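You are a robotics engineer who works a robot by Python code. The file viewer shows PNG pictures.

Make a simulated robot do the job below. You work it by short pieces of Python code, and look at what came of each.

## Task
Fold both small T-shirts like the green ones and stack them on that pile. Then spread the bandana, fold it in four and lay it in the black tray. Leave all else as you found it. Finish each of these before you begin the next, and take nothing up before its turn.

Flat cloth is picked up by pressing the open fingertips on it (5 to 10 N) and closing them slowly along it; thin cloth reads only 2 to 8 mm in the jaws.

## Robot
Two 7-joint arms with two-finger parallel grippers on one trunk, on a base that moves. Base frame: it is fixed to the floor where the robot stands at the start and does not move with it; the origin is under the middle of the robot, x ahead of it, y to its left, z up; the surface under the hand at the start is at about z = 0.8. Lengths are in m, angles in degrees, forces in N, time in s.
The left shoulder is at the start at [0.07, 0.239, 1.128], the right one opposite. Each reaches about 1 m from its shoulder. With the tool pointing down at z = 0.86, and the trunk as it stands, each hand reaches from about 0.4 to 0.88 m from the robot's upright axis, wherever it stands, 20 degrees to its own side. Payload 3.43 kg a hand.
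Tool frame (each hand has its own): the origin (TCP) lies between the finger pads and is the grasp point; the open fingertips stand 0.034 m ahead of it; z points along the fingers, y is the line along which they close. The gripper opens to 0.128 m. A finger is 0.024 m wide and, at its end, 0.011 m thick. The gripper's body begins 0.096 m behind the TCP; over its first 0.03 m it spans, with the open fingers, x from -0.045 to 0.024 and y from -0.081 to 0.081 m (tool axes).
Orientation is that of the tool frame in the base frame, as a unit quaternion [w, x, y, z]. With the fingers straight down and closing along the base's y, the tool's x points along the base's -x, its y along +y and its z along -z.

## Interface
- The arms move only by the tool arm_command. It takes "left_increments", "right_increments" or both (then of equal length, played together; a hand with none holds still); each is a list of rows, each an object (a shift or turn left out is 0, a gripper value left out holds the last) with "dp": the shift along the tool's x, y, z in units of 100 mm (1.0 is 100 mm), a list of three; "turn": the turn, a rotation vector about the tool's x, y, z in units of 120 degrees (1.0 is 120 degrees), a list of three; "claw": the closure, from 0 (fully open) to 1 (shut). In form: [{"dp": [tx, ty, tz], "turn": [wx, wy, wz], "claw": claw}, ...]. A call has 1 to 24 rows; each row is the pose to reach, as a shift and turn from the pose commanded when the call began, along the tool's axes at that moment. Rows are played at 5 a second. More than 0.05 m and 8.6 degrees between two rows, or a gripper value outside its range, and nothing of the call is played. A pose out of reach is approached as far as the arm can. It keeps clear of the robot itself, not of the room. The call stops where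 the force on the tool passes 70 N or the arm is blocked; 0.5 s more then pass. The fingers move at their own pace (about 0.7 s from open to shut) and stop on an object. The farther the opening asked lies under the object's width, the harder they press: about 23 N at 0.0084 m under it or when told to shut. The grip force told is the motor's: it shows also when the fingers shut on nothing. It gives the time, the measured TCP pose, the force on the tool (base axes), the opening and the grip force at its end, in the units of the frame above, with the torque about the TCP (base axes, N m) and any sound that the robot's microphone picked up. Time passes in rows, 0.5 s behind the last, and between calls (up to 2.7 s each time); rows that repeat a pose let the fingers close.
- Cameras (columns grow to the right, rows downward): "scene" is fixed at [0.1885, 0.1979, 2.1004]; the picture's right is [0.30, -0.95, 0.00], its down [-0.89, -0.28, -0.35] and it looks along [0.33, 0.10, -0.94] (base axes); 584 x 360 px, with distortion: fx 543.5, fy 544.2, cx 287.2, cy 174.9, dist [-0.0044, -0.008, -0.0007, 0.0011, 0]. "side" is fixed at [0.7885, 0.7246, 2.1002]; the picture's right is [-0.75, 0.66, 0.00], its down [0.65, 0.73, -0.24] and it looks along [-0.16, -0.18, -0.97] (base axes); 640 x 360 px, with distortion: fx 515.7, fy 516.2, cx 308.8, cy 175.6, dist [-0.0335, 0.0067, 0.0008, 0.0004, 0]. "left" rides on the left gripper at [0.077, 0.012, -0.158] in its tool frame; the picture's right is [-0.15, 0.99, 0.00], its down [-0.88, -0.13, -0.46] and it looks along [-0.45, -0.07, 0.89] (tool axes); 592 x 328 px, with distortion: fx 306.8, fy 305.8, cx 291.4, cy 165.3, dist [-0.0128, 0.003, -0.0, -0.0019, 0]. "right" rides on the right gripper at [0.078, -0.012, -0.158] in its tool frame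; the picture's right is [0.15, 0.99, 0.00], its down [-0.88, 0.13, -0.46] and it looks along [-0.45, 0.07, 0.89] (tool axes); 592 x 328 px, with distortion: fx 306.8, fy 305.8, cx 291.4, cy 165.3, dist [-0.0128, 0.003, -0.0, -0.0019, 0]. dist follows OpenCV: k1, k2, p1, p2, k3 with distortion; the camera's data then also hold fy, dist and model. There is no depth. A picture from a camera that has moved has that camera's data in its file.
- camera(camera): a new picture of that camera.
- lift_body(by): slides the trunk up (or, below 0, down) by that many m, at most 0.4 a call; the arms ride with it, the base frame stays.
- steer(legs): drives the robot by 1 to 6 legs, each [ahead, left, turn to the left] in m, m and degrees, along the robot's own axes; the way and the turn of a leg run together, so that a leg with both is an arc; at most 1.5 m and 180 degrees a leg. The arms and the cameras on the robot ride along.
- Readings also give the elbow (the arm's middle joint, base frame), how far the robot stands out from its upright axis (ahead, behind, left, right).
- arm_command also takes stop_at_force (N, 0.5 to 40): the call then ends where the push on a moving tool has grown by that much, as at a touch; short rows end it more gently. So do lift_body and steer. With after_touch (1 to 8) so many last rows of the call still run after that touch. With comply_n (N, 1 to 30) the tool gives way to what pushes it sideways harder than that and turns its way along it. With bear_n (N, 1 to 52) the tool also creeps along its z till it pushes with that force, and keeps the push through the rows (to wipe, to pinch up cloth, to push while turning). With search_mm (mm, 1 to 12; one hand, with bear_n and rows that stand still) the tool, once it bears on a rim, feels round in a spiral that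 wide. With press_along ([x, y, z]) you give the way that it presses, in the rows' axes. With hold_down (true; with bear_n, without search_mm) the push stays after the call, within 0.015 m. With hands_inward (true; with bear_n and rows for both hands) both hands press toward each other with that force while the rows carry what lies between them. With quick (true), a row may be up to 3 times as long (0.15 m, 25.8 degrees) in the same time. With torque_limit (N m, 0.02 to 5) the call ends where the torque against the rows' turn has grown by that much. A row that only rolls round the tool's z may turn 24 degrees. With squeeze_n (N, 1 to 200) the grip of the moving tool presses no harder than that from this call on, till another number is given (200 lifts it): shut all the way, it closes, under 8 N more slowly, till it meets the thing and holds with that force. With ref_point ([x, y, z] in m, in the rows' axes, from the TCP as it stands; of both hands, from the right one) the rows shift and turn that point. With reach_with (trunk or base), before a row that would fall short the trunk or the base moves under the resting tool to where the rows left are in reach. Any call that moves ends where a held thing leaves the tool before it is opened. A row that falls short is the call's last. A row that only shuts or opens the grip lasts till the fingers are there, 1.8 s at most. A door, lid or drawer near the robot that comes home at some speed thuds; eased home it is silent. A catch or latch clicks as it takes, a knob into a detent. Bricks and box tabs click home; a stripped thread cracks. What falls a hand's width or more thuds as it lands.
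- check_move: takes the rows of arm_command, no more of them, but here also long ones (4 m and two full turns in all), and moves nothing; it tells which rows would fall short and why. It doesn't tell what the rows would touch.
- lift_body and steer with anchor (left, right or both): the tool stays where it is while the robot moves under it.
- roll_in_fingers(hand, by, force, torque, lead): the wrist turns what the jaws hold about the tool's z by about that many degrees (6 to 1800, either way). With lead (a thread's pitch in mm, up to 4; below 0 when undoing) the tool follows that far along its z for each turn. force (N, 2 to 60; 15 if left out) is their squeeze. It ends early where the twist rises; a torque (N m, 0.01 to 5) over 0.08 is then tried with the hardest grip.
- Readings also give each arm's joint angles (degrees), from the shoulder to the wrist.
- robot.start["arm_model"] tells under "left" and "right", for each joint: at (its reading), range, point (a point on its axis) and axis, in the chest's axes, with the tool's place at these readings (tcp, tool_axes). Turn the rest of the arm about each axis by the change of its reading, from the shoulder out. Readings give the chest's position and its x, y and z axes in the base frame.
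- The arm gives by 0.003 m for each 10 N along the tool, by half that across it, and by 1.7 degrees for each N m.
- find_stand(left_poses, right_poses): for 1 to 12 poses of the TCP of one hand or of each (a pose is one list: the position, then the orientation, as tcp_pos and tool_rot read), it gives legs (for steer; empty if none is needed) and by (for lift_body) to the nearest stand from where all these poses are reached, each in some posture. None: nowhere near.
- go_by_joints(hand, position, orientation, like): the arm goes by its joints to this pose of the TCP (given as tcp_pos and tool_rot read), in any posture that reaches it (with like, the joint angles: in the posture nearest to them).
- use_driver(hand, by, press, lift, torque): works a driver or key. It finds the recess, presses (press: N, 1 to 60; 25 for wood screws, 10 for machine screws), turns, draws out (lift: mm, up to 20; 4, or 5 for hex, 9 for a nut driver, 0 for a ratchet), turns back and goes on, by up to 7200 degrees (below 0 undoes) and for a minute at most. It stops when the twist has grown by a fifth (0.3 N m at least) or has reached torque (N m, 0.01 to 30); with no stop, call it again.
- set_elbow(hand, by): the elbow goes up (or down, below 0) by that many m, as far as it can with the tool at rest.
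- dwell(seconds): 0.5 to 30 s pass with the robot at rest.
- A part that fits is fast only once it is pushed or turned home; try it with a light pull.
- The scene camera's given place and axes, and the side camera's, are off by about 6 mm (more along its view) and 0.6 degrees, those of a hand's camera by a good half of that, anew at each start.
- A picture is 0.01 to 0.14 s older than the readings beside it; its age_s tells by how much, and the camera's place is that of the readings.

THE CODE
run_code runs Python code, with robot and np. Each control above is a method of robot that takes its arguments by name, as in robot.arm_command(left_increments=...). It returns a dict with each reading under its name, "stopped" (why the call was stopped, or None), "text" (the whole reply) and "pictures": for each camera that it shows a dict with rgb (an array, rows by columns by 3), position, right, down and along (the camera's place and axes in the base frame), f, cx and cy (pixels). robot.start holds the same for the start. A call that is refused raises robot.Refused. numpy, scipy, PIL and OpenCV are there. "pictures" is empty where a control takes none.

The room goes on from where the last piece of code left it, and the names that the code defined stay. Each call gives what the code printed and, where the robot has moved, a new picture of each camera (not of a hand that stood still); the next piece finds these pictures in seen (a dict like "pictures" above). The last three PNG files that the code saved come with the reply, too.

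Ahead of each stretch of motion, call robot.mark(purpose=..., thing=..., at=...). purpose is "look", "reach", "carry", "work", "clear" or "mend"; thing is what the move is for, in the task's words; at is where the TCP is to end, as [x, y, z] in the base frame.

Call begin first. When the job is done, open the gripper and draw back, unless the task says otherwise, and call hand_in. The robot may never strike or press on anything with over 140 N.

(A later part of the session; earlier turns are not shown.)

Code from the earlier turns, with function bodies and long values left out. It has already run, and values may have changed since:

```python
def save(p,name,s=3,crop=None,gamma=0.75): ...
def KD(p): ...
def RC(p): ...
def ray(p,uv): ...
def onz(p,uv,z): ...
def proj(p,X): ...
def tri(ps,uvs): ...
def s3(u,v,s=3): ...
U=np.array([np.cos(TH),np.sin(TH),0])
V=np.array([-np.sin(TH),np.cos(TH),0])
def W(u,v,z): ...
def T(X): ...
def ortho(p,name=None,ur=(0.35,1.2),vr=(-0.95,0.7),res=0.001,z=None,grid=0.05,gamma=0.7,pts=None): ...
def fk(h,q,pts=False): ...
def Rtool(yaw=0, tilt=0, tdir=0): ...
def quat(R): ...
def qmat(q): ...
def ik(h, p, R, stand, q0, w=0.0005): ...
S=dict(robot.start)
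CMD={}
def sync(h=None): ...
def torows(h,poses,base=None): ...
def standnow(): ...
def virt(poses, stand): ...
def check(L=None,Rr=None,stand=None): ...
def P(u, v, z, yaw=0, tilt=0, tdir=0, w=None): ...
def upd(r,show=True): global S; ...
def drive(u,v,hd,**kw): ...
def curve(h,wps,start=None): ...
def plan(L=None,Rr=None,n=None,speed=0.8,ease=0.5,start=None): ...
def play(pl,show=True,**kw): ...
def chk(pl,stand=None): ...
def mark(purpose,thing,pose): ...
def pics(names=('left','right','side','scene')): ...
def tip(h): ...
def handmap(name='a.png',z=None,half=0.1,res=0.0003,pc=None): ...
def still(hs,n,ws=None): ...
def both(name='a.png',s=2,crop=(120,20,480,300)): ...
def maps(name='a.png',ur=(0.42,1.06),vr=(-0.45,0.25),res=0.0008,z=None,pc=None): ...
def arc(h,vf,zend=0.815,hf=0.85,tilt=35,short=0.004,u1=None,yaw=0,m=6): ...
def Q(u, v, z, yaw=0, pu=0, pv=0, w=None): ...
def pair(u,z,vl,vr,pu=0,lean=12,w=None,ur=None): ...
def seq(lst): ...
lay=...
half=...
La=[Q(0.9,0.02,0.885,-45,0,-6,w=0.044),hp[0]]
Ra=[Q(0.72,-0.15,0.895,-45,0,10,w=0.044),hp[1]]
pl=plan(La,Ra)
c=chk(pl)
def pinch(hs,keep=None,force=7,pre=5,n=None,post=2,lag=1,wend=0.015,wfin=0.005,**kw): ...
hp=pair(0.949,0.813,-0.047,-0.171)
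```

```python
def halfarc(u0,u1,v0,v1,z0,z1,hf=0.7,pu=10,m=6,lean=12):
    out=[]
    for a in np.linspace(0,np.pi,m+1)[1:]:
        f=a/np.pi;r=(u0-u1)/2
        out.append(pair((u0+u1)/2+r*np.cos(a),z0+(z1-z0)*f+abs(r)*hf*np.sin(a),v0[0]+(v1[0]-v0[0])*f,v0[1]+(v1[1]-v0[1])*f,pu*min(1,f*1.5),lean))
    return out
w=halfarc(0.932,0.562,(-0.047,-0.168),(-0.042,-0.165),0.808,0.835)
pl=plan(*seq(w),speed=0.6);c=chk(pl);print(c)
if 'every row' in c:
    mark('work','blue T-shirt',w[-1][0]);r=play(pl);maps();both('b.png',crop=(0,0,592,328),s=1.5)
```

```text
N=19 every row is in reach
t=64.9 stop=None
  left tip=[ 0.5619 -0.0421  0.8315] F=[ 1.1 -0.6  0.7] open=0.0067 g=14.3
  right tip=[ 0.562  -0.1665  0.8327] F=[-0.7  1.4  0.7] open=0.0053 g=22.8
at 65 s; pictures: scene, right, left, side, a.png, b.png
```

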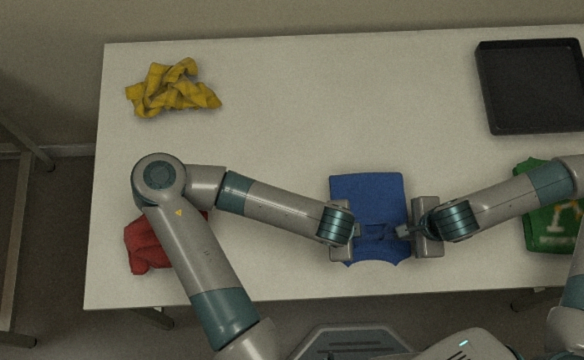

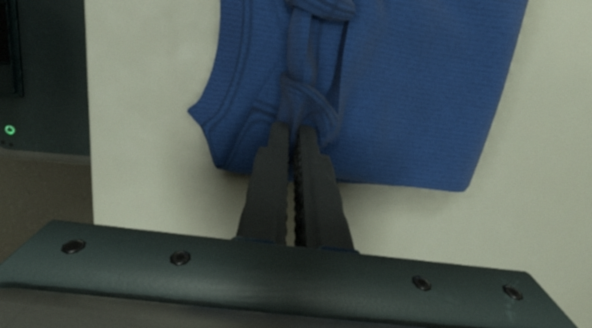

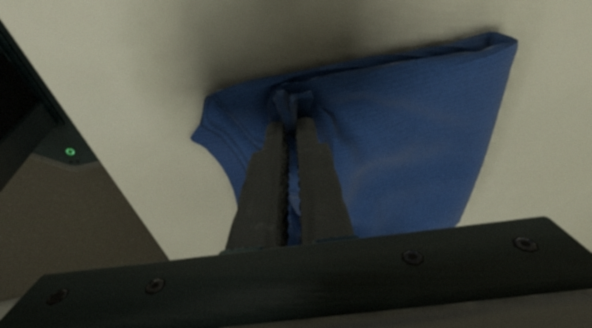

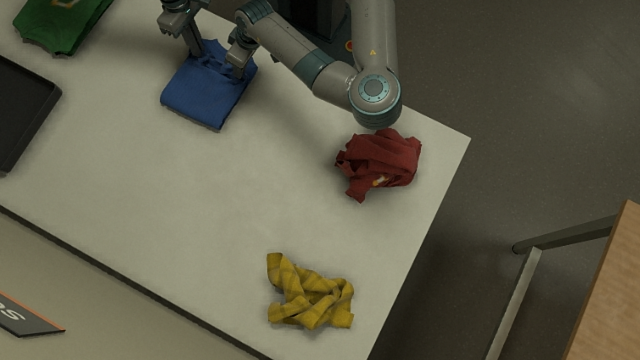

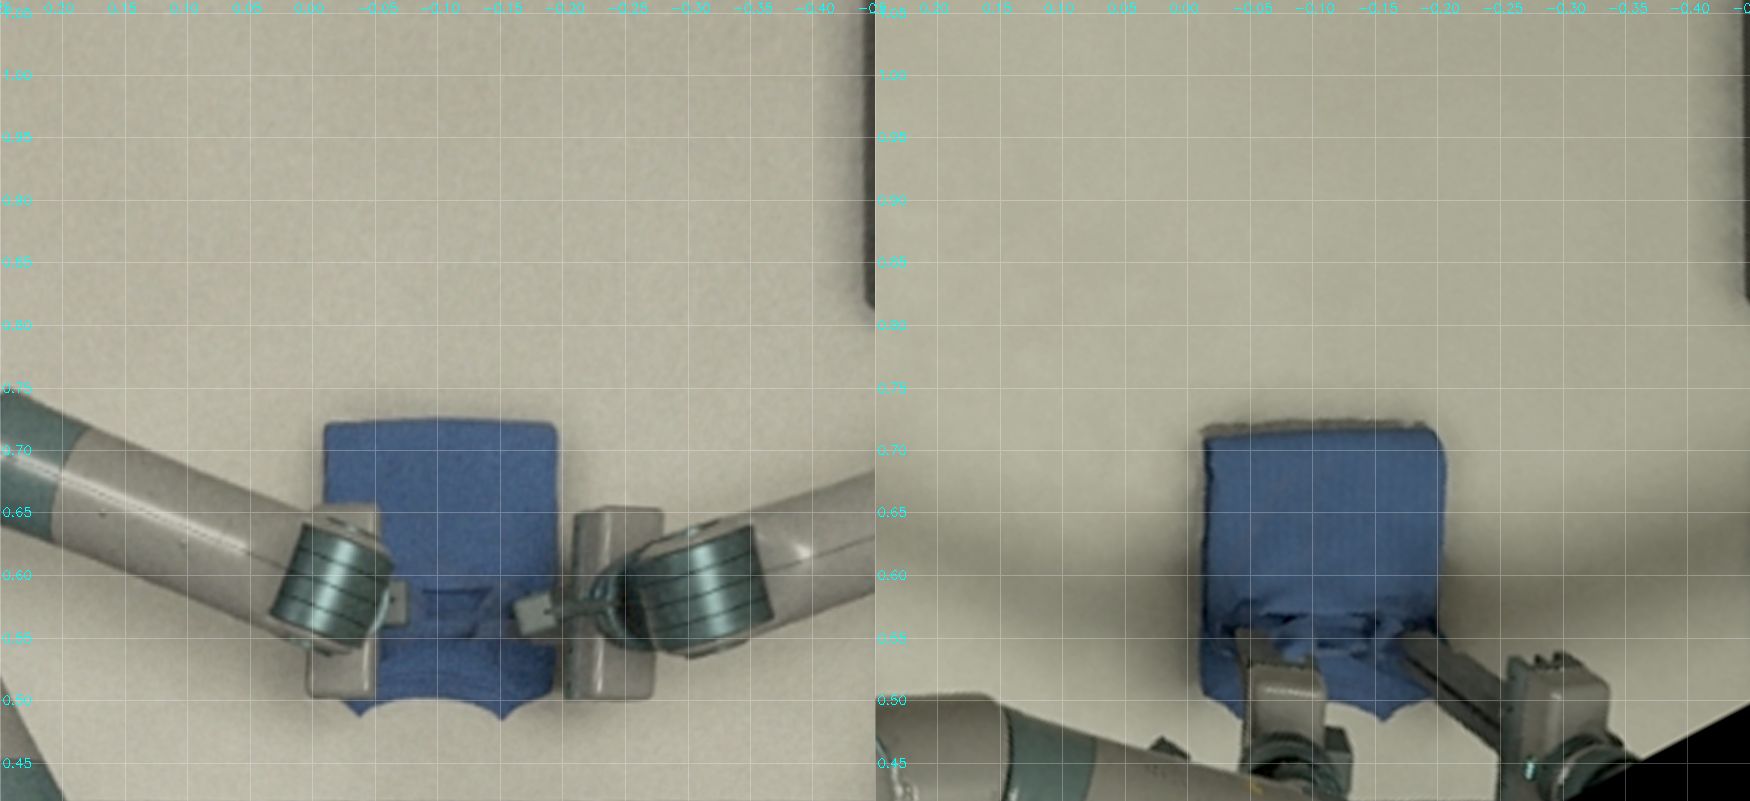

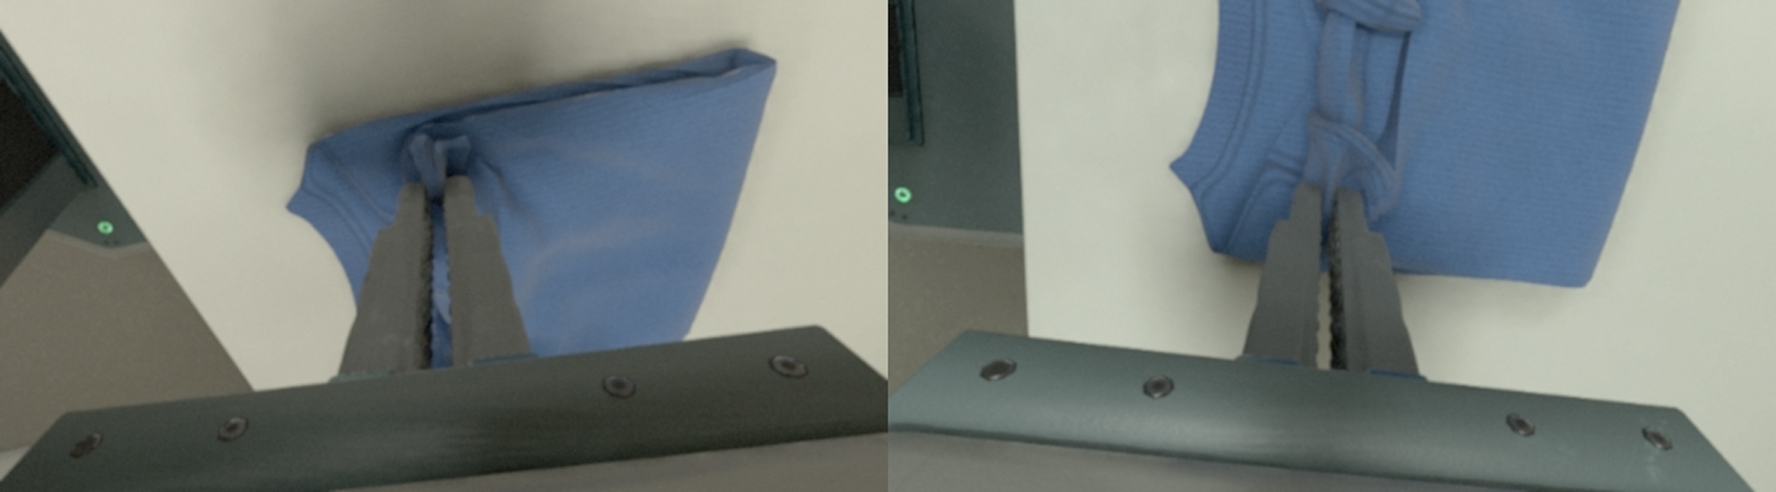

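```python
w=[pair(0.572,0.836,-0.042,-0.165,6,w=0.0),pair(0.573,0.839,-0.042,-0.165,0,w=0.03),pair(0.558,0.836,-0.042,-0.165,-10,w=0.03),pair(0.50,0.834,-0.042,-0.165,-14,w=0.03),pair(0.49,0.86,-0.042,-0.165,-10,w=0.04)]
pl=plan(*seq(w),n=16);c=chk(pl);print(c)
if 'every row' in c:
    mark('work','blue T-shirt',w[-1][0]);r=play(pl);maps();both('b.png',crop=(0,0,592,328),s=1.5)
```

```text
N=16 every row is in reach
t=68.6 stop=None
  left tip=[ 0.49   -0.0417  0.8563] F=[ 1.4  0.2 -0.9] open=0.0381 g=0.1
  right tip=[ 0.4905 -0.1666  0.8579] F=[ 0.5  0.6 -0.6] open=0.0398 g=0.1
at 69 s; pictures: scene, right, left, side, a.png, b.png
```

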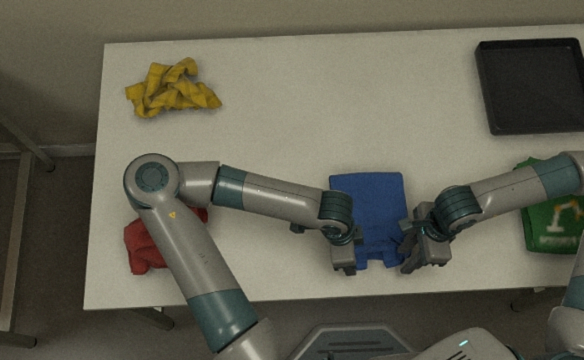

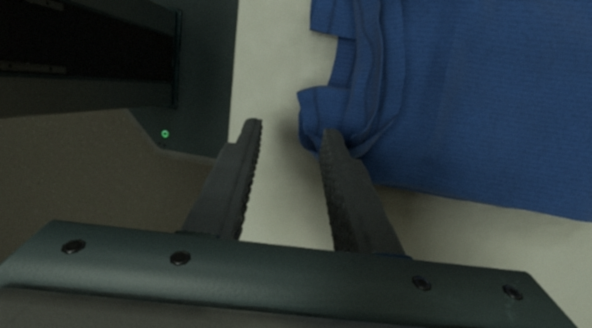

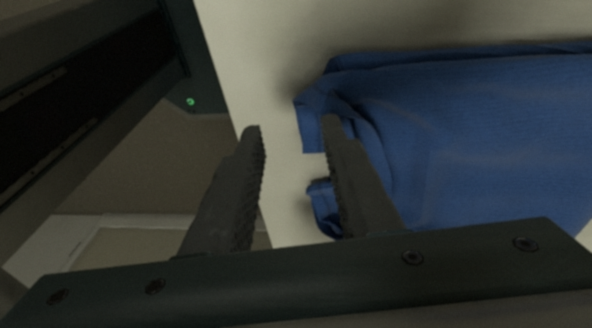

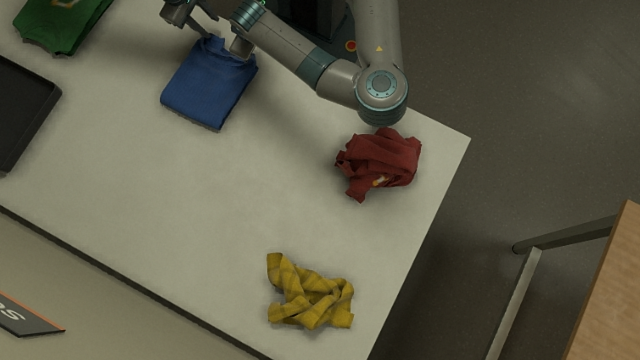

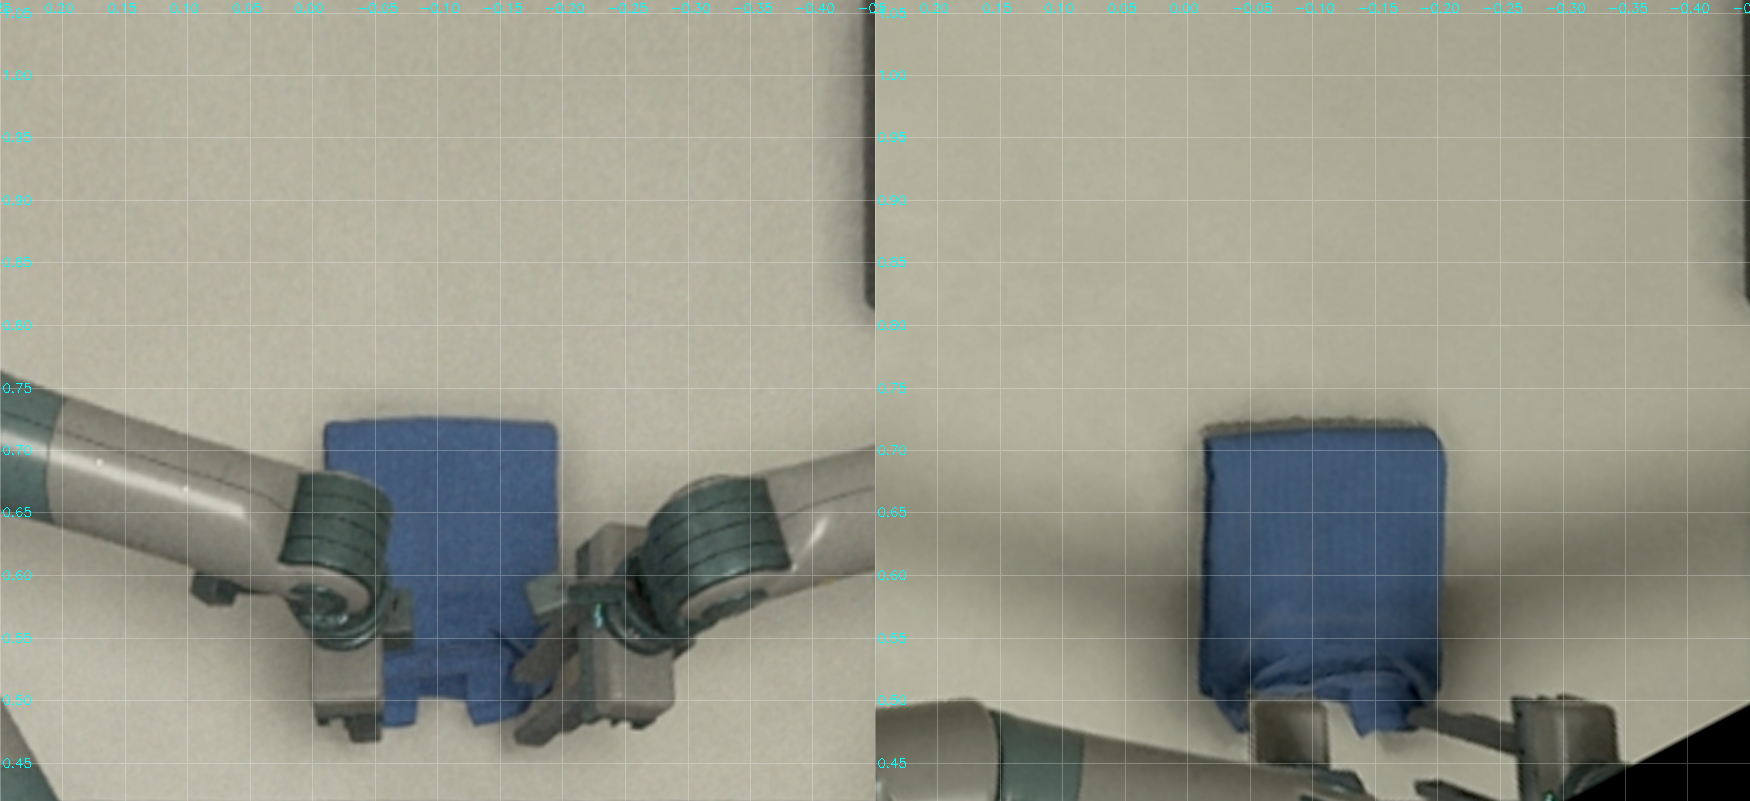

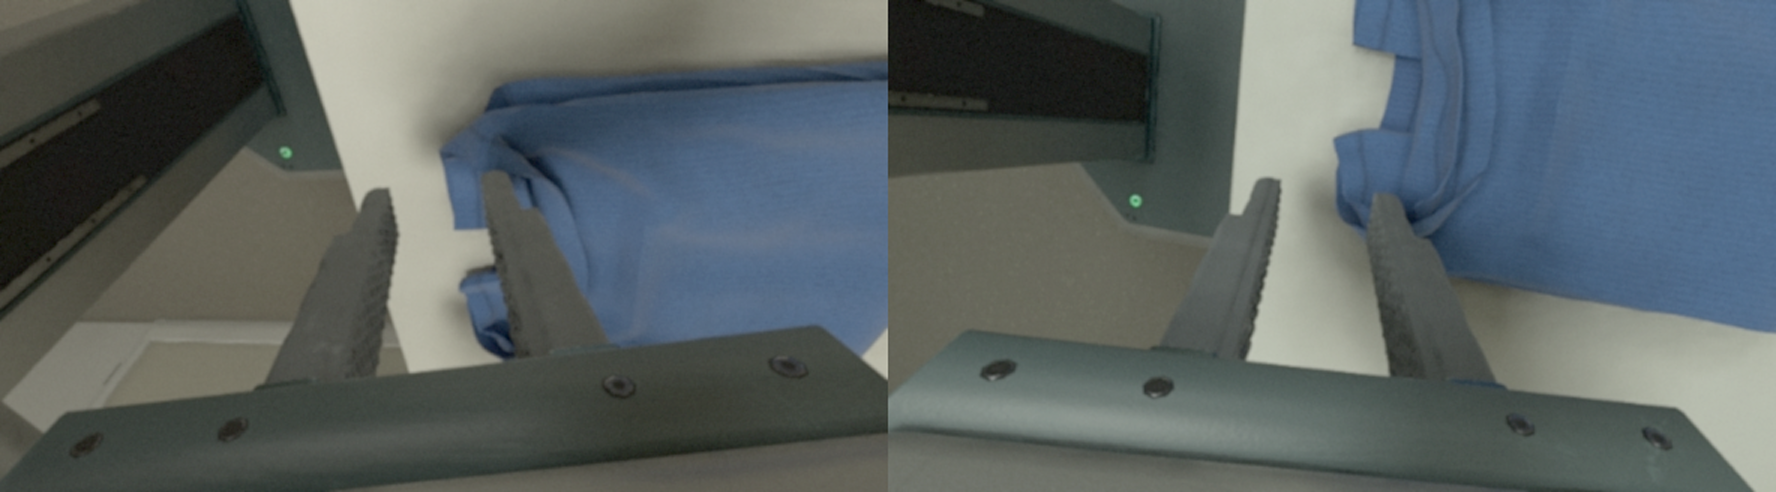

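```python
pc=pics()
handmap(pc=pc,z=0.82,half=0.11,res=0.00027)
save(pc['left'],'b.png',s=5,crop=(250,30,480,260),gamma=0.5)
save(pc['right'],'c.png',s=5,crop=(250,0,480,220),gamma=0.5)
```

```text
at 69 s; pictures: a.png, b.png, c.png
```

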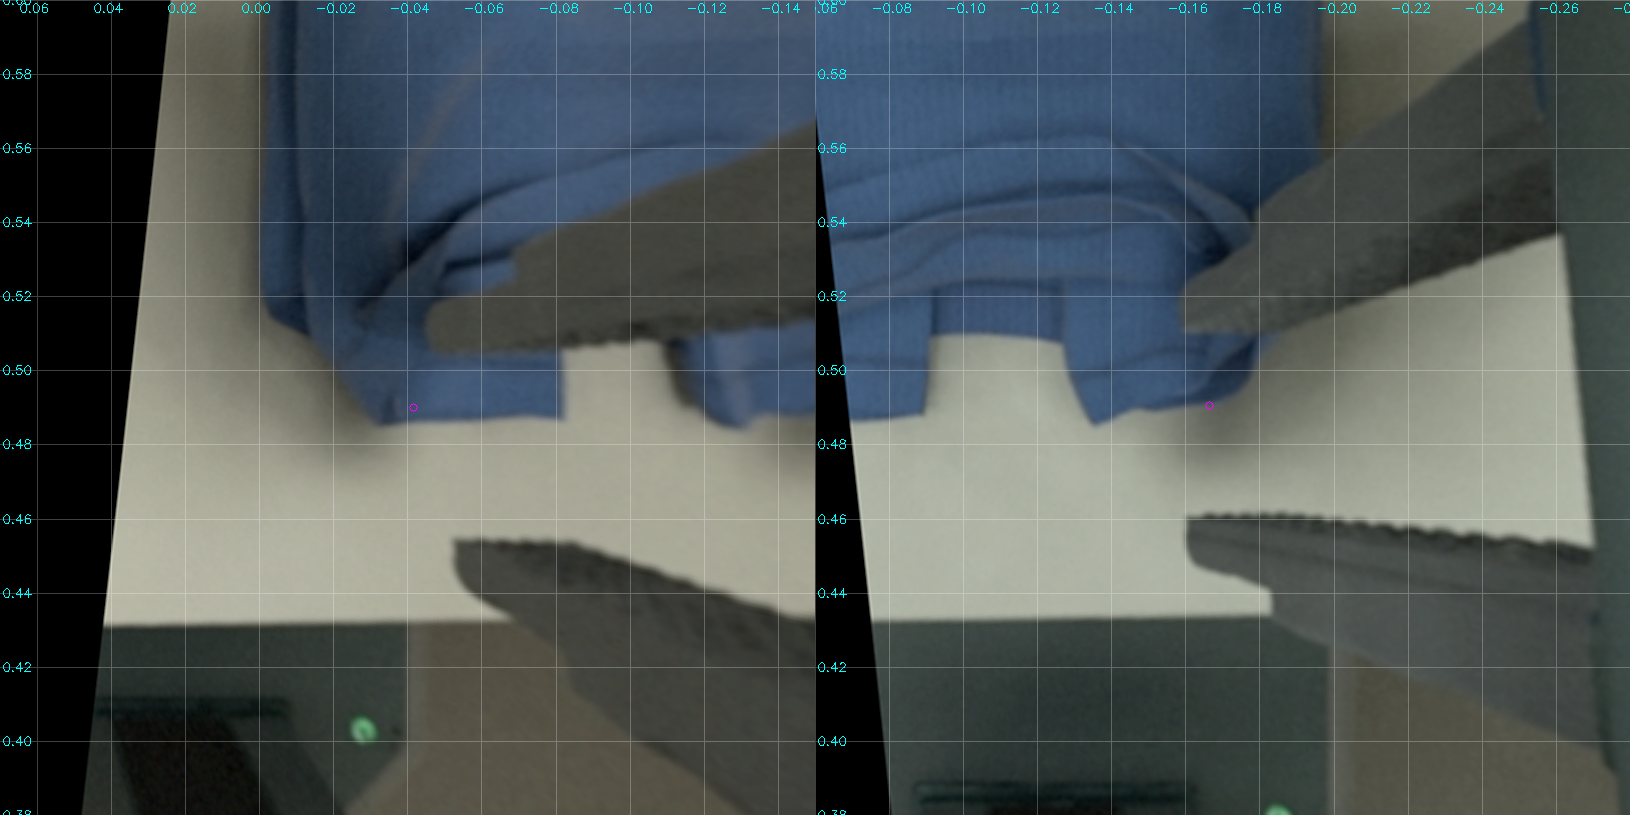

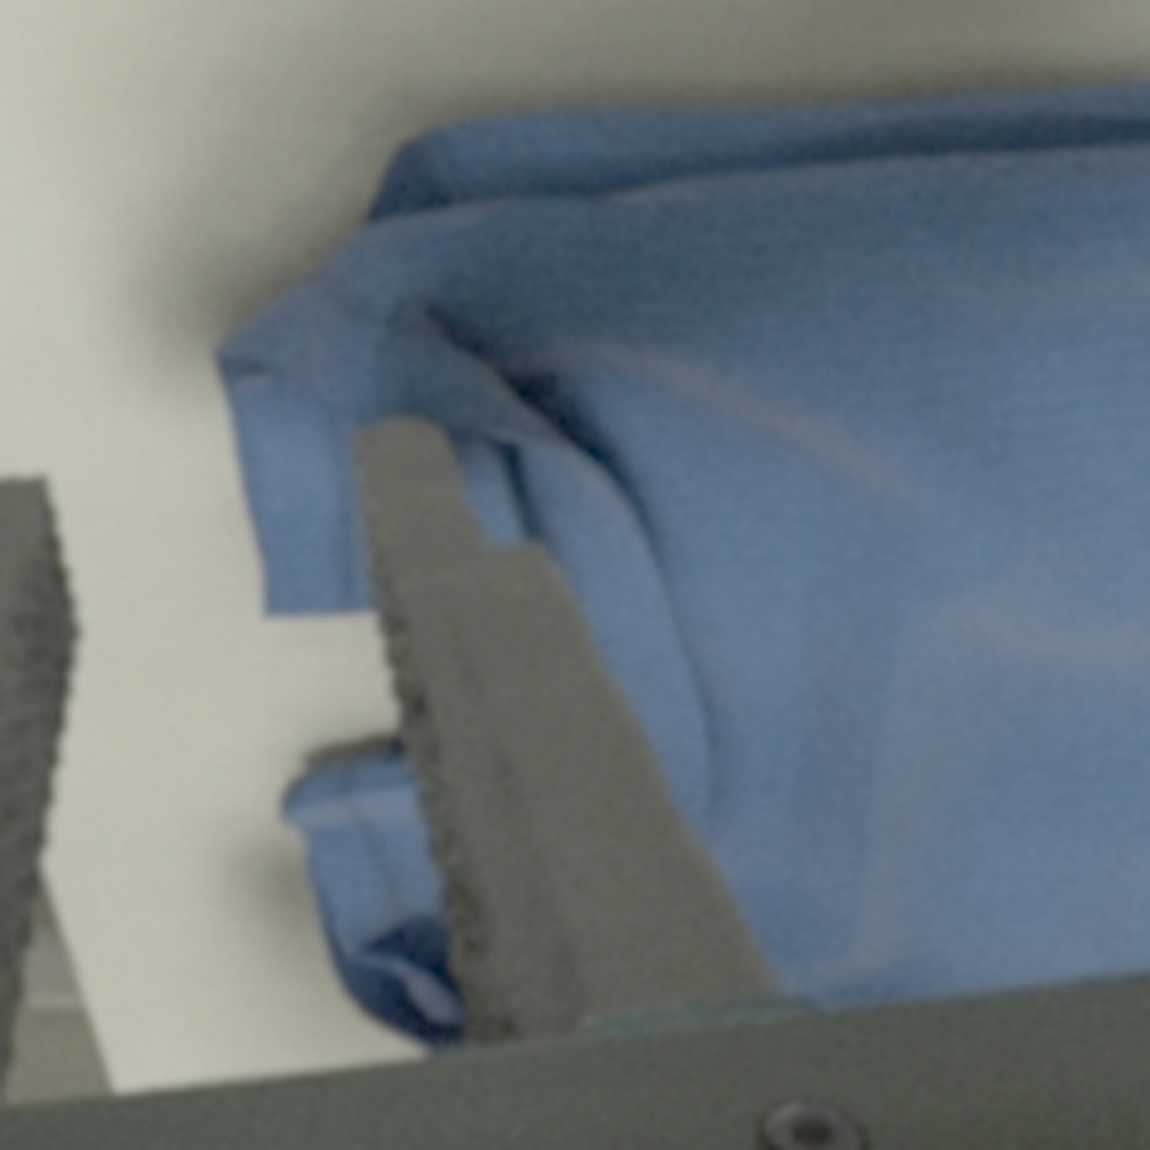

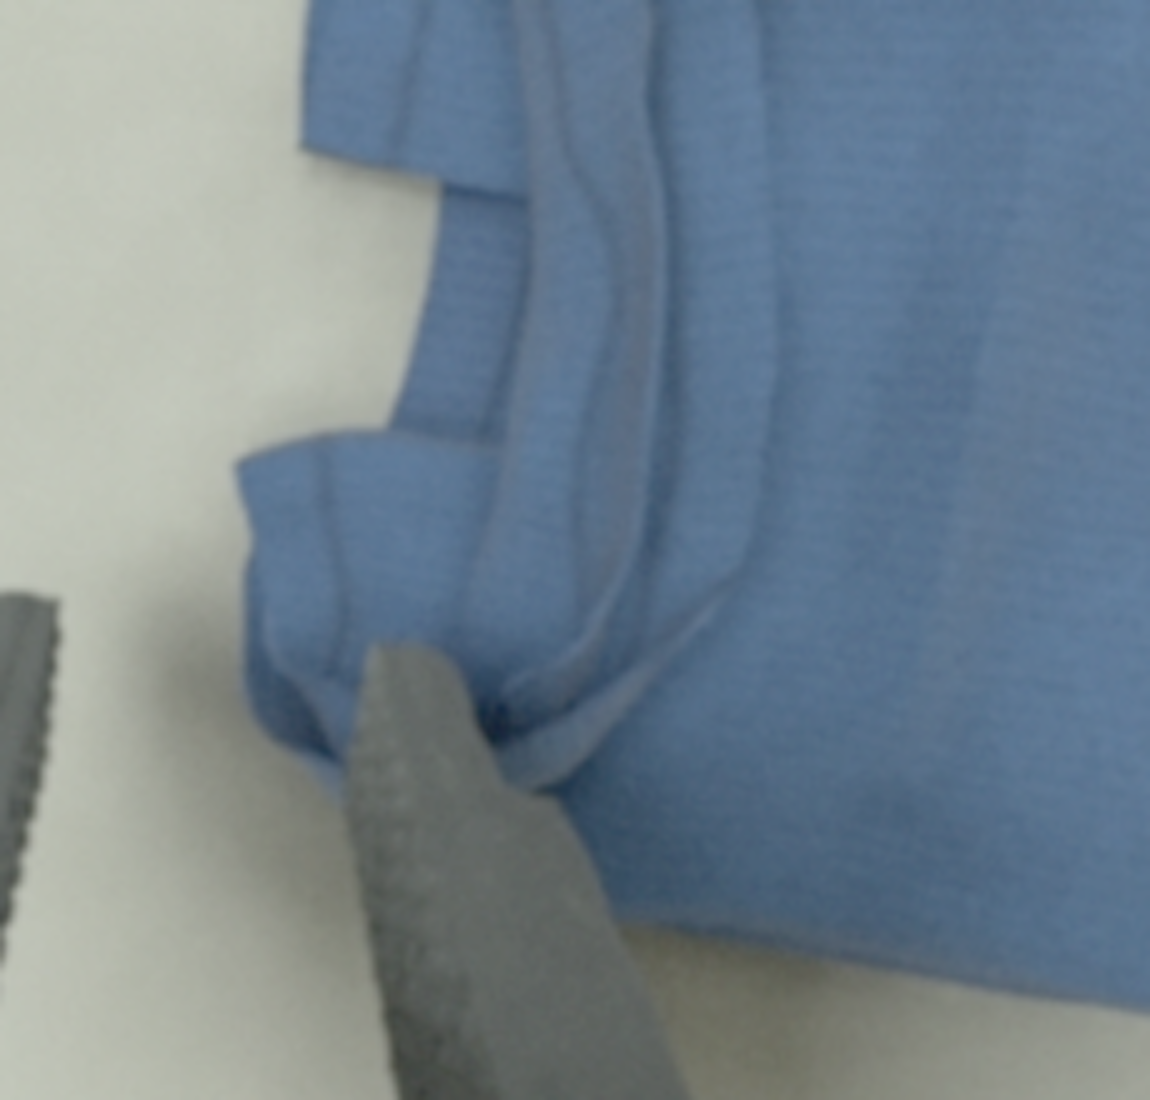

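```python
sync()
w=[pair(0.54,0.868,-0.068,-0.148,-10,17),pair(0.562,0.846,-0.074,-0.143,-10,18),pair(0.556,0.829,-0.074,-0.143,-10,18),pair(0.51,0.828,-0.074,-0.143,-10,18),pair(0.46,0.825,-0.074,-0.143,-12,18),pair(0.465,0.85,-0.066,-0.148,-10,17),pair(0.52,0.865,-0.045,-0.165,0,12,w=0.06)]
pl=plan(*seq(w),n=22);c=chk(pl);print(c)
if 'every row' in c:
    mark('mend','blue T-shirt',w[-1][0]);r=play(pl);maps();both('b.png',crop=(0,0,592,328),s=1.5);handmap('c.png',z=0.815,half=0.11,res=0.00027)
```

```text
N=22 every row is in reach
t=73.7 stop=None
  left tip=[ 0.5201 -0.0456  0.866 ] F=[ 0.9  0.1 -1. ] open=0.0585 g=0.0
  right tip=[ 0.5201 -0.1648  0.8651] F=[-0.7  0.7 -0.2] open=0.0588 g=0.1
at 74 s; pictures: scene, right, left, side, a.png, b.png, c.png
```

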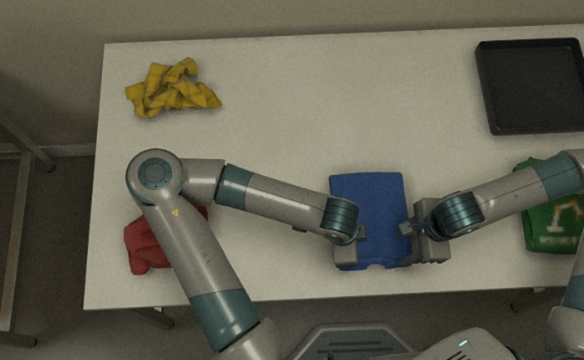

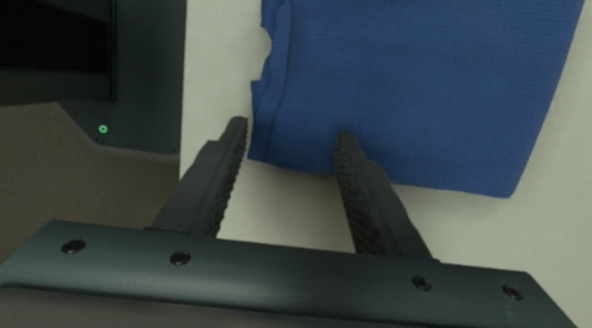

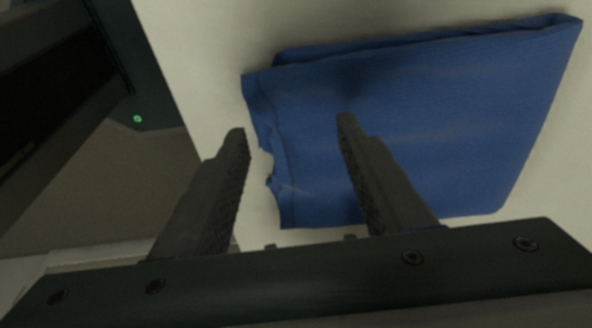

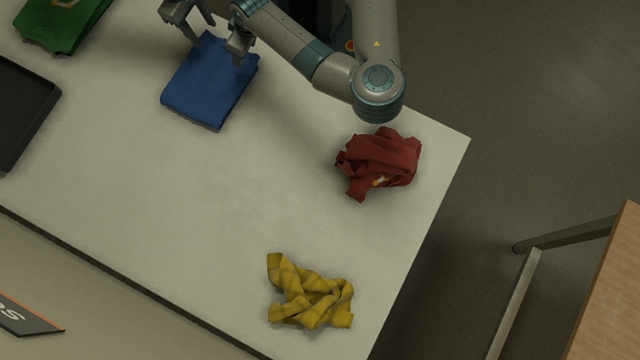

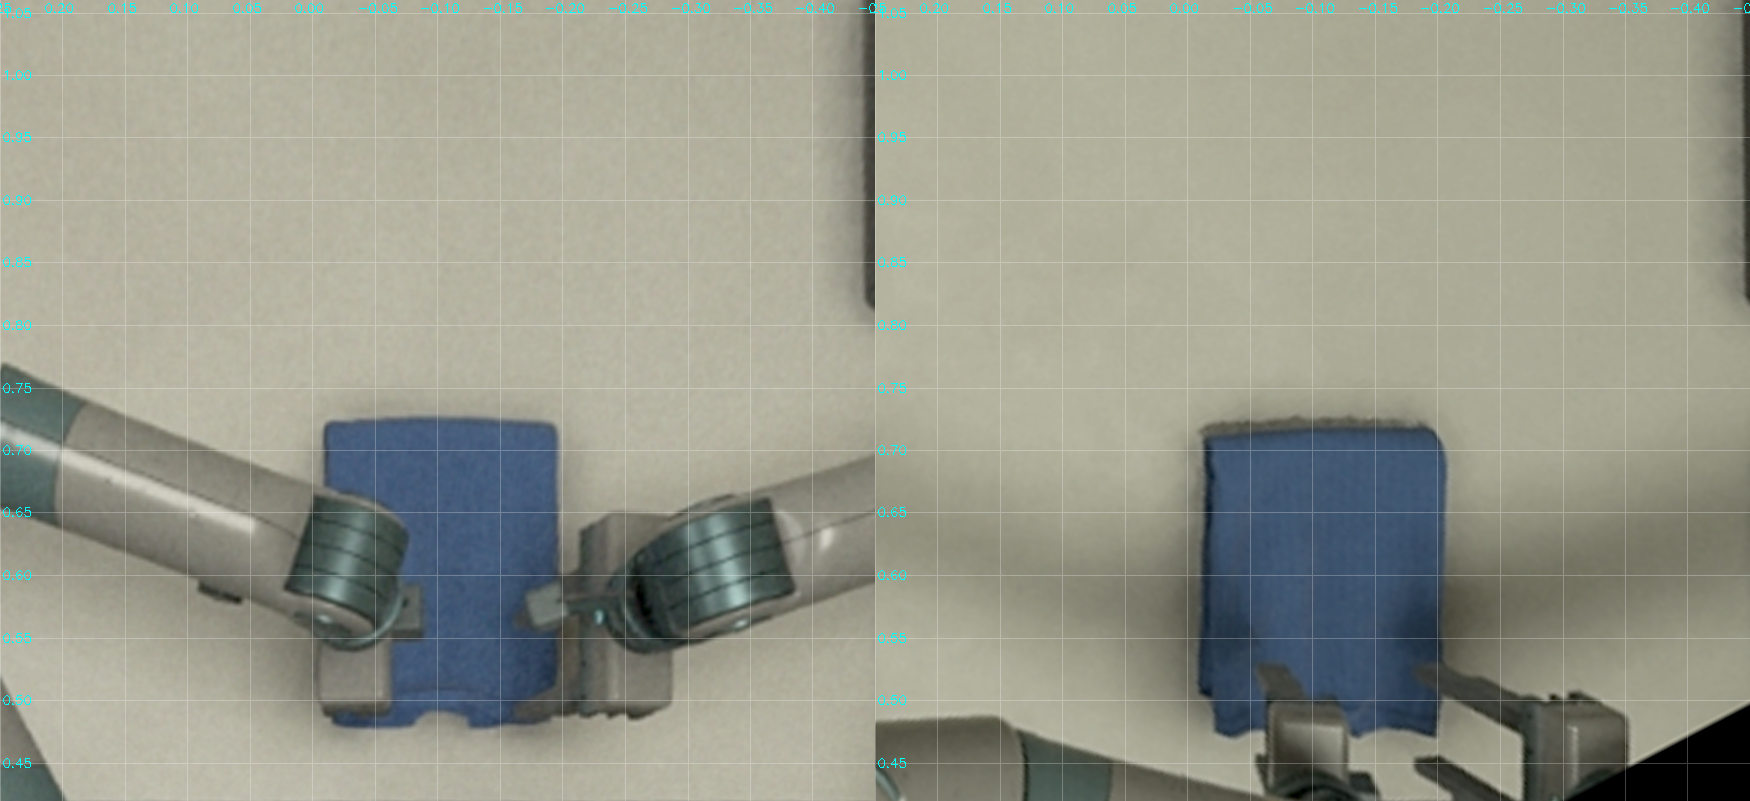

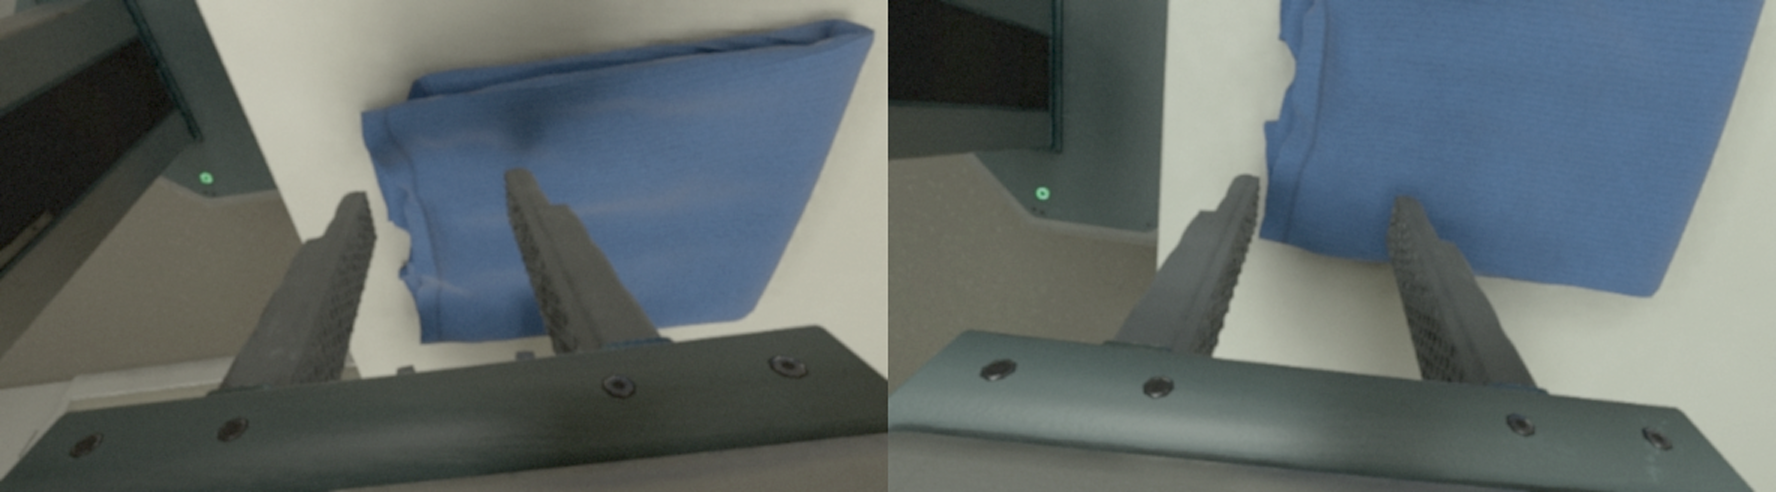

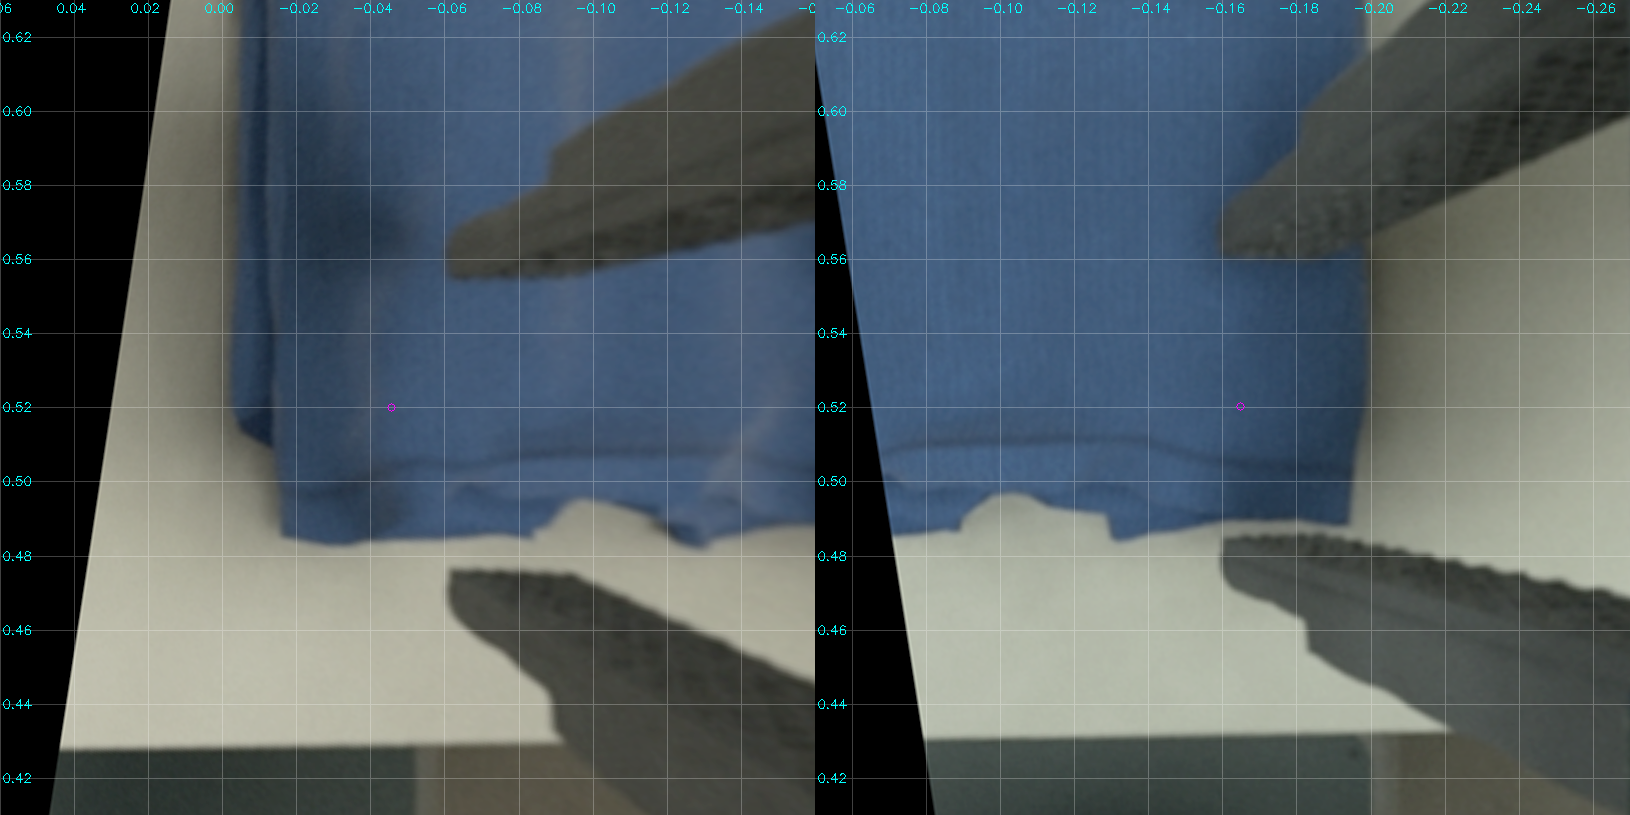

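```python
hp=pair(0.536,0.818,-0.044,-0.163)
mark('reach','folded blue T-shirt',hp[0]);r=play(plan([hp[0]],[hp[1]],n=4))
mark('work','folded blue T-shirt',hp[0]);r=pinch(['left','right'],keep={'left':(1,0),'right':(1,0)},force=9,wend=0.026,wfin=0.014)
maps();both('b.png',crop=(0,0,592,328),s=1.5)
```

```text
t=75.1 stop=None
  left tip=[ 0.5353 -0.0444  0.8183] F=[ 1.1 -0.1 -0.3] open=0.0585 g=0.1
  right tip=[ 0.5357 -0.1631  0.8181] F=[-0.4  0.4 -0.1] open=0.0588 g=0.0
t=78.5 stop=None
  left tip=[ 0.5574 -0.0476  0.8096] F=[-1.1  0.1  9.3] open=0.0070 g=15.7
  right tip=[ 0.5567 -0.1597  0.8094] F=[-1.8  1.5  9.1] open=0.0109 g=21.4
at 79 s; pictures: scene, right, left, side, a.png, b.png
```

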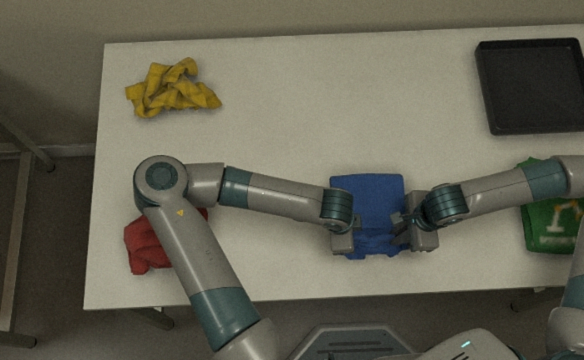

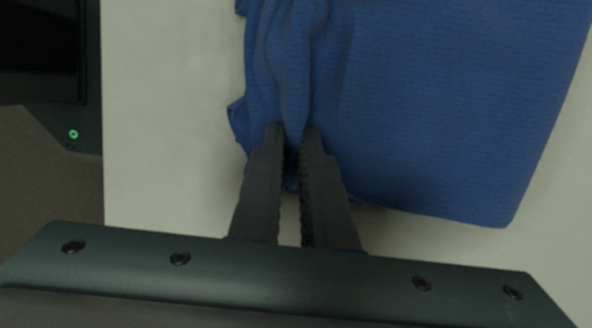

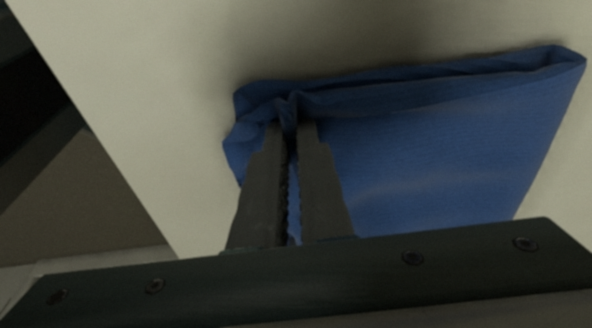

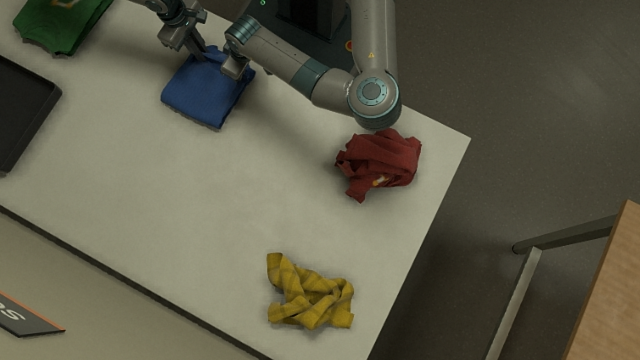

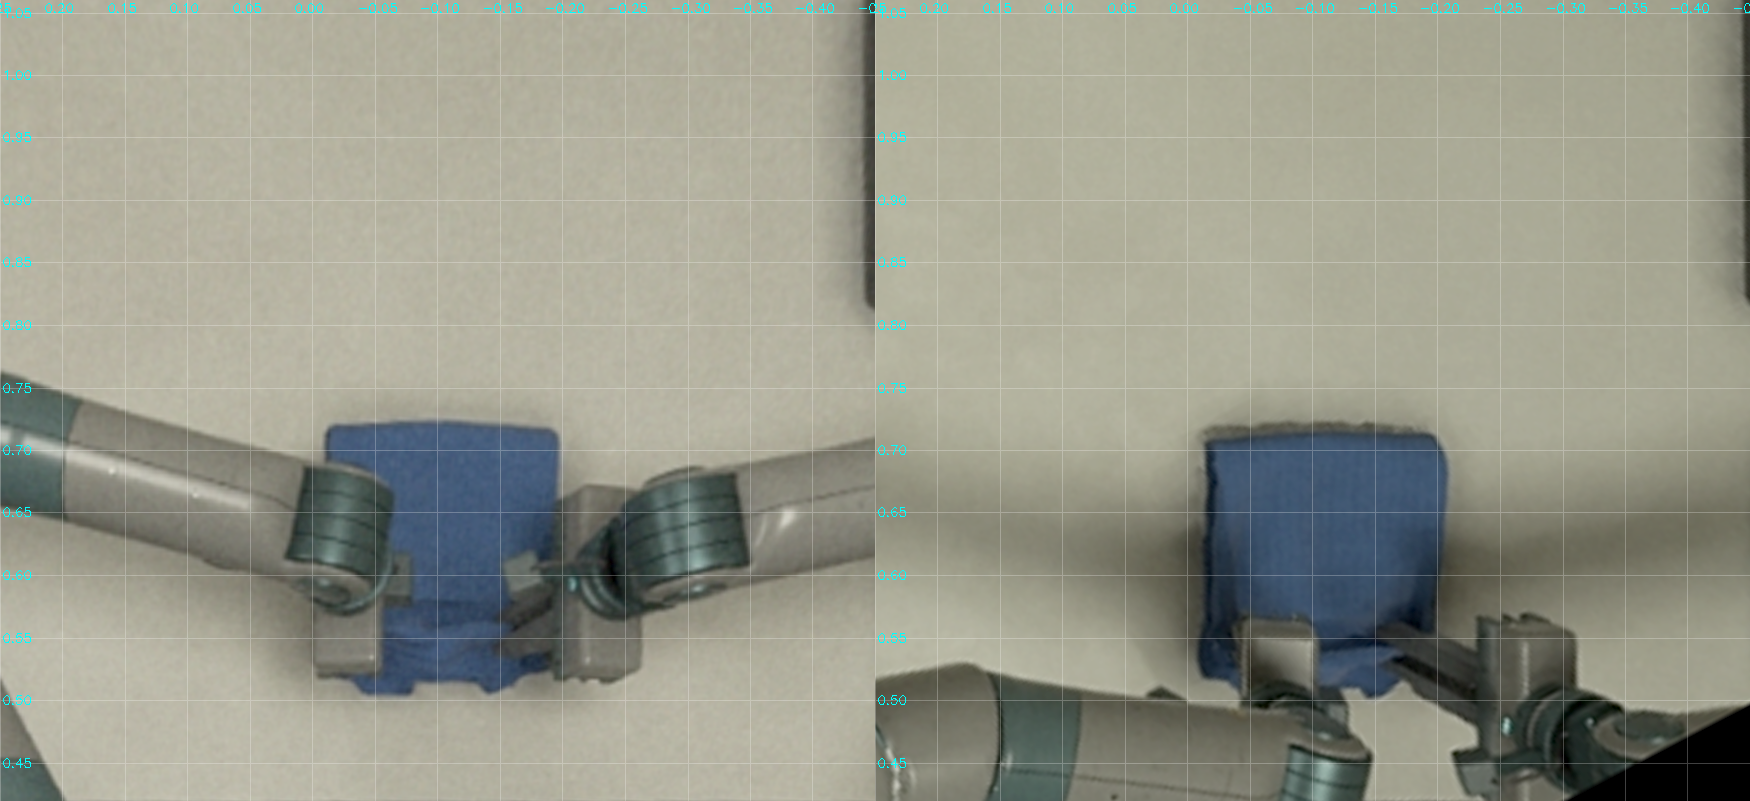

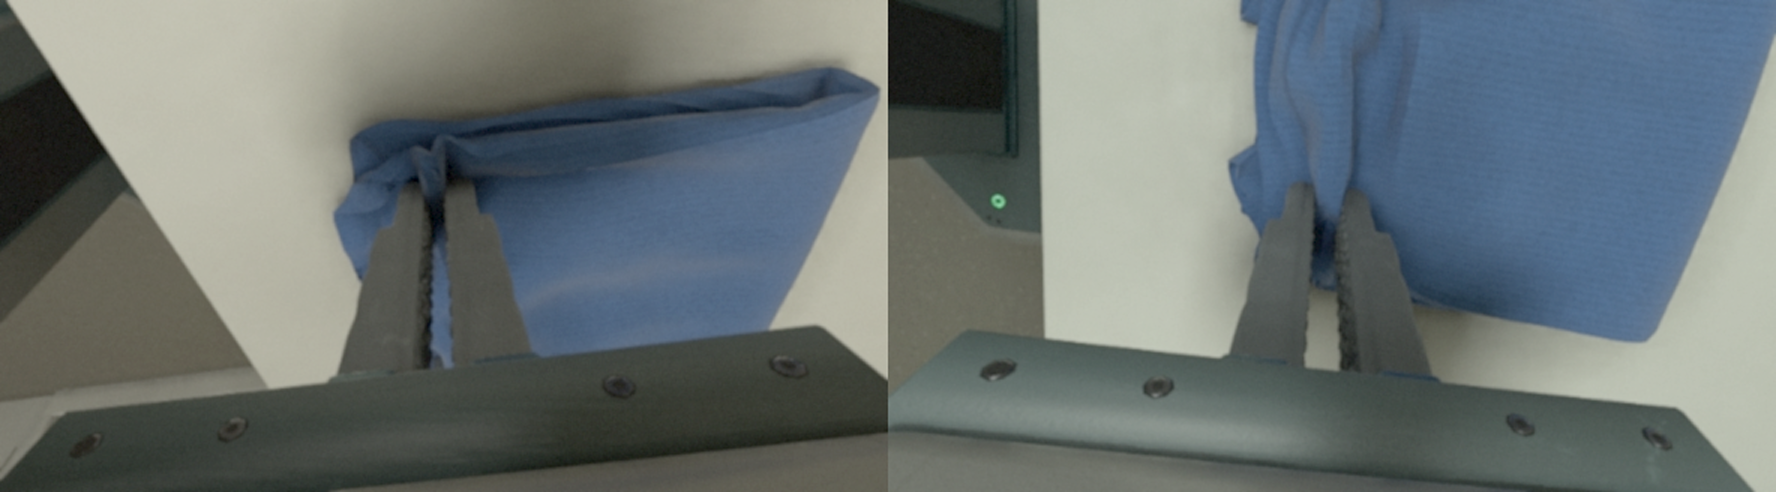

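```python
hp=pair(0.565,0.855,-0.046,-0.161)
mark('carry','folded blue T-shirt',hp[0]);r=play(plan([hp[0]],[hp[1]],n=5))
maps();both('b.png',crop=(0,0,592,328),s=1.5)
save(pics(('left',))['left'],'c.png',s=4,crop=(180,0,480,250),gamma=0.5)
```

```text
t=81.0 stop=None
  left tip=[ 0.5658 -0.0454  0.8521] F=[ 1.3 -0.4 -1.3] open=0.0070 g=14.9
  right tip=[ 0.5663 -0.161   0.8519] F=[ 0.3  1.  -0.8] open=0.0104 g=21.5
at 81 s; pictures: scene, right, left, side, a.png, b.png, c.png
```

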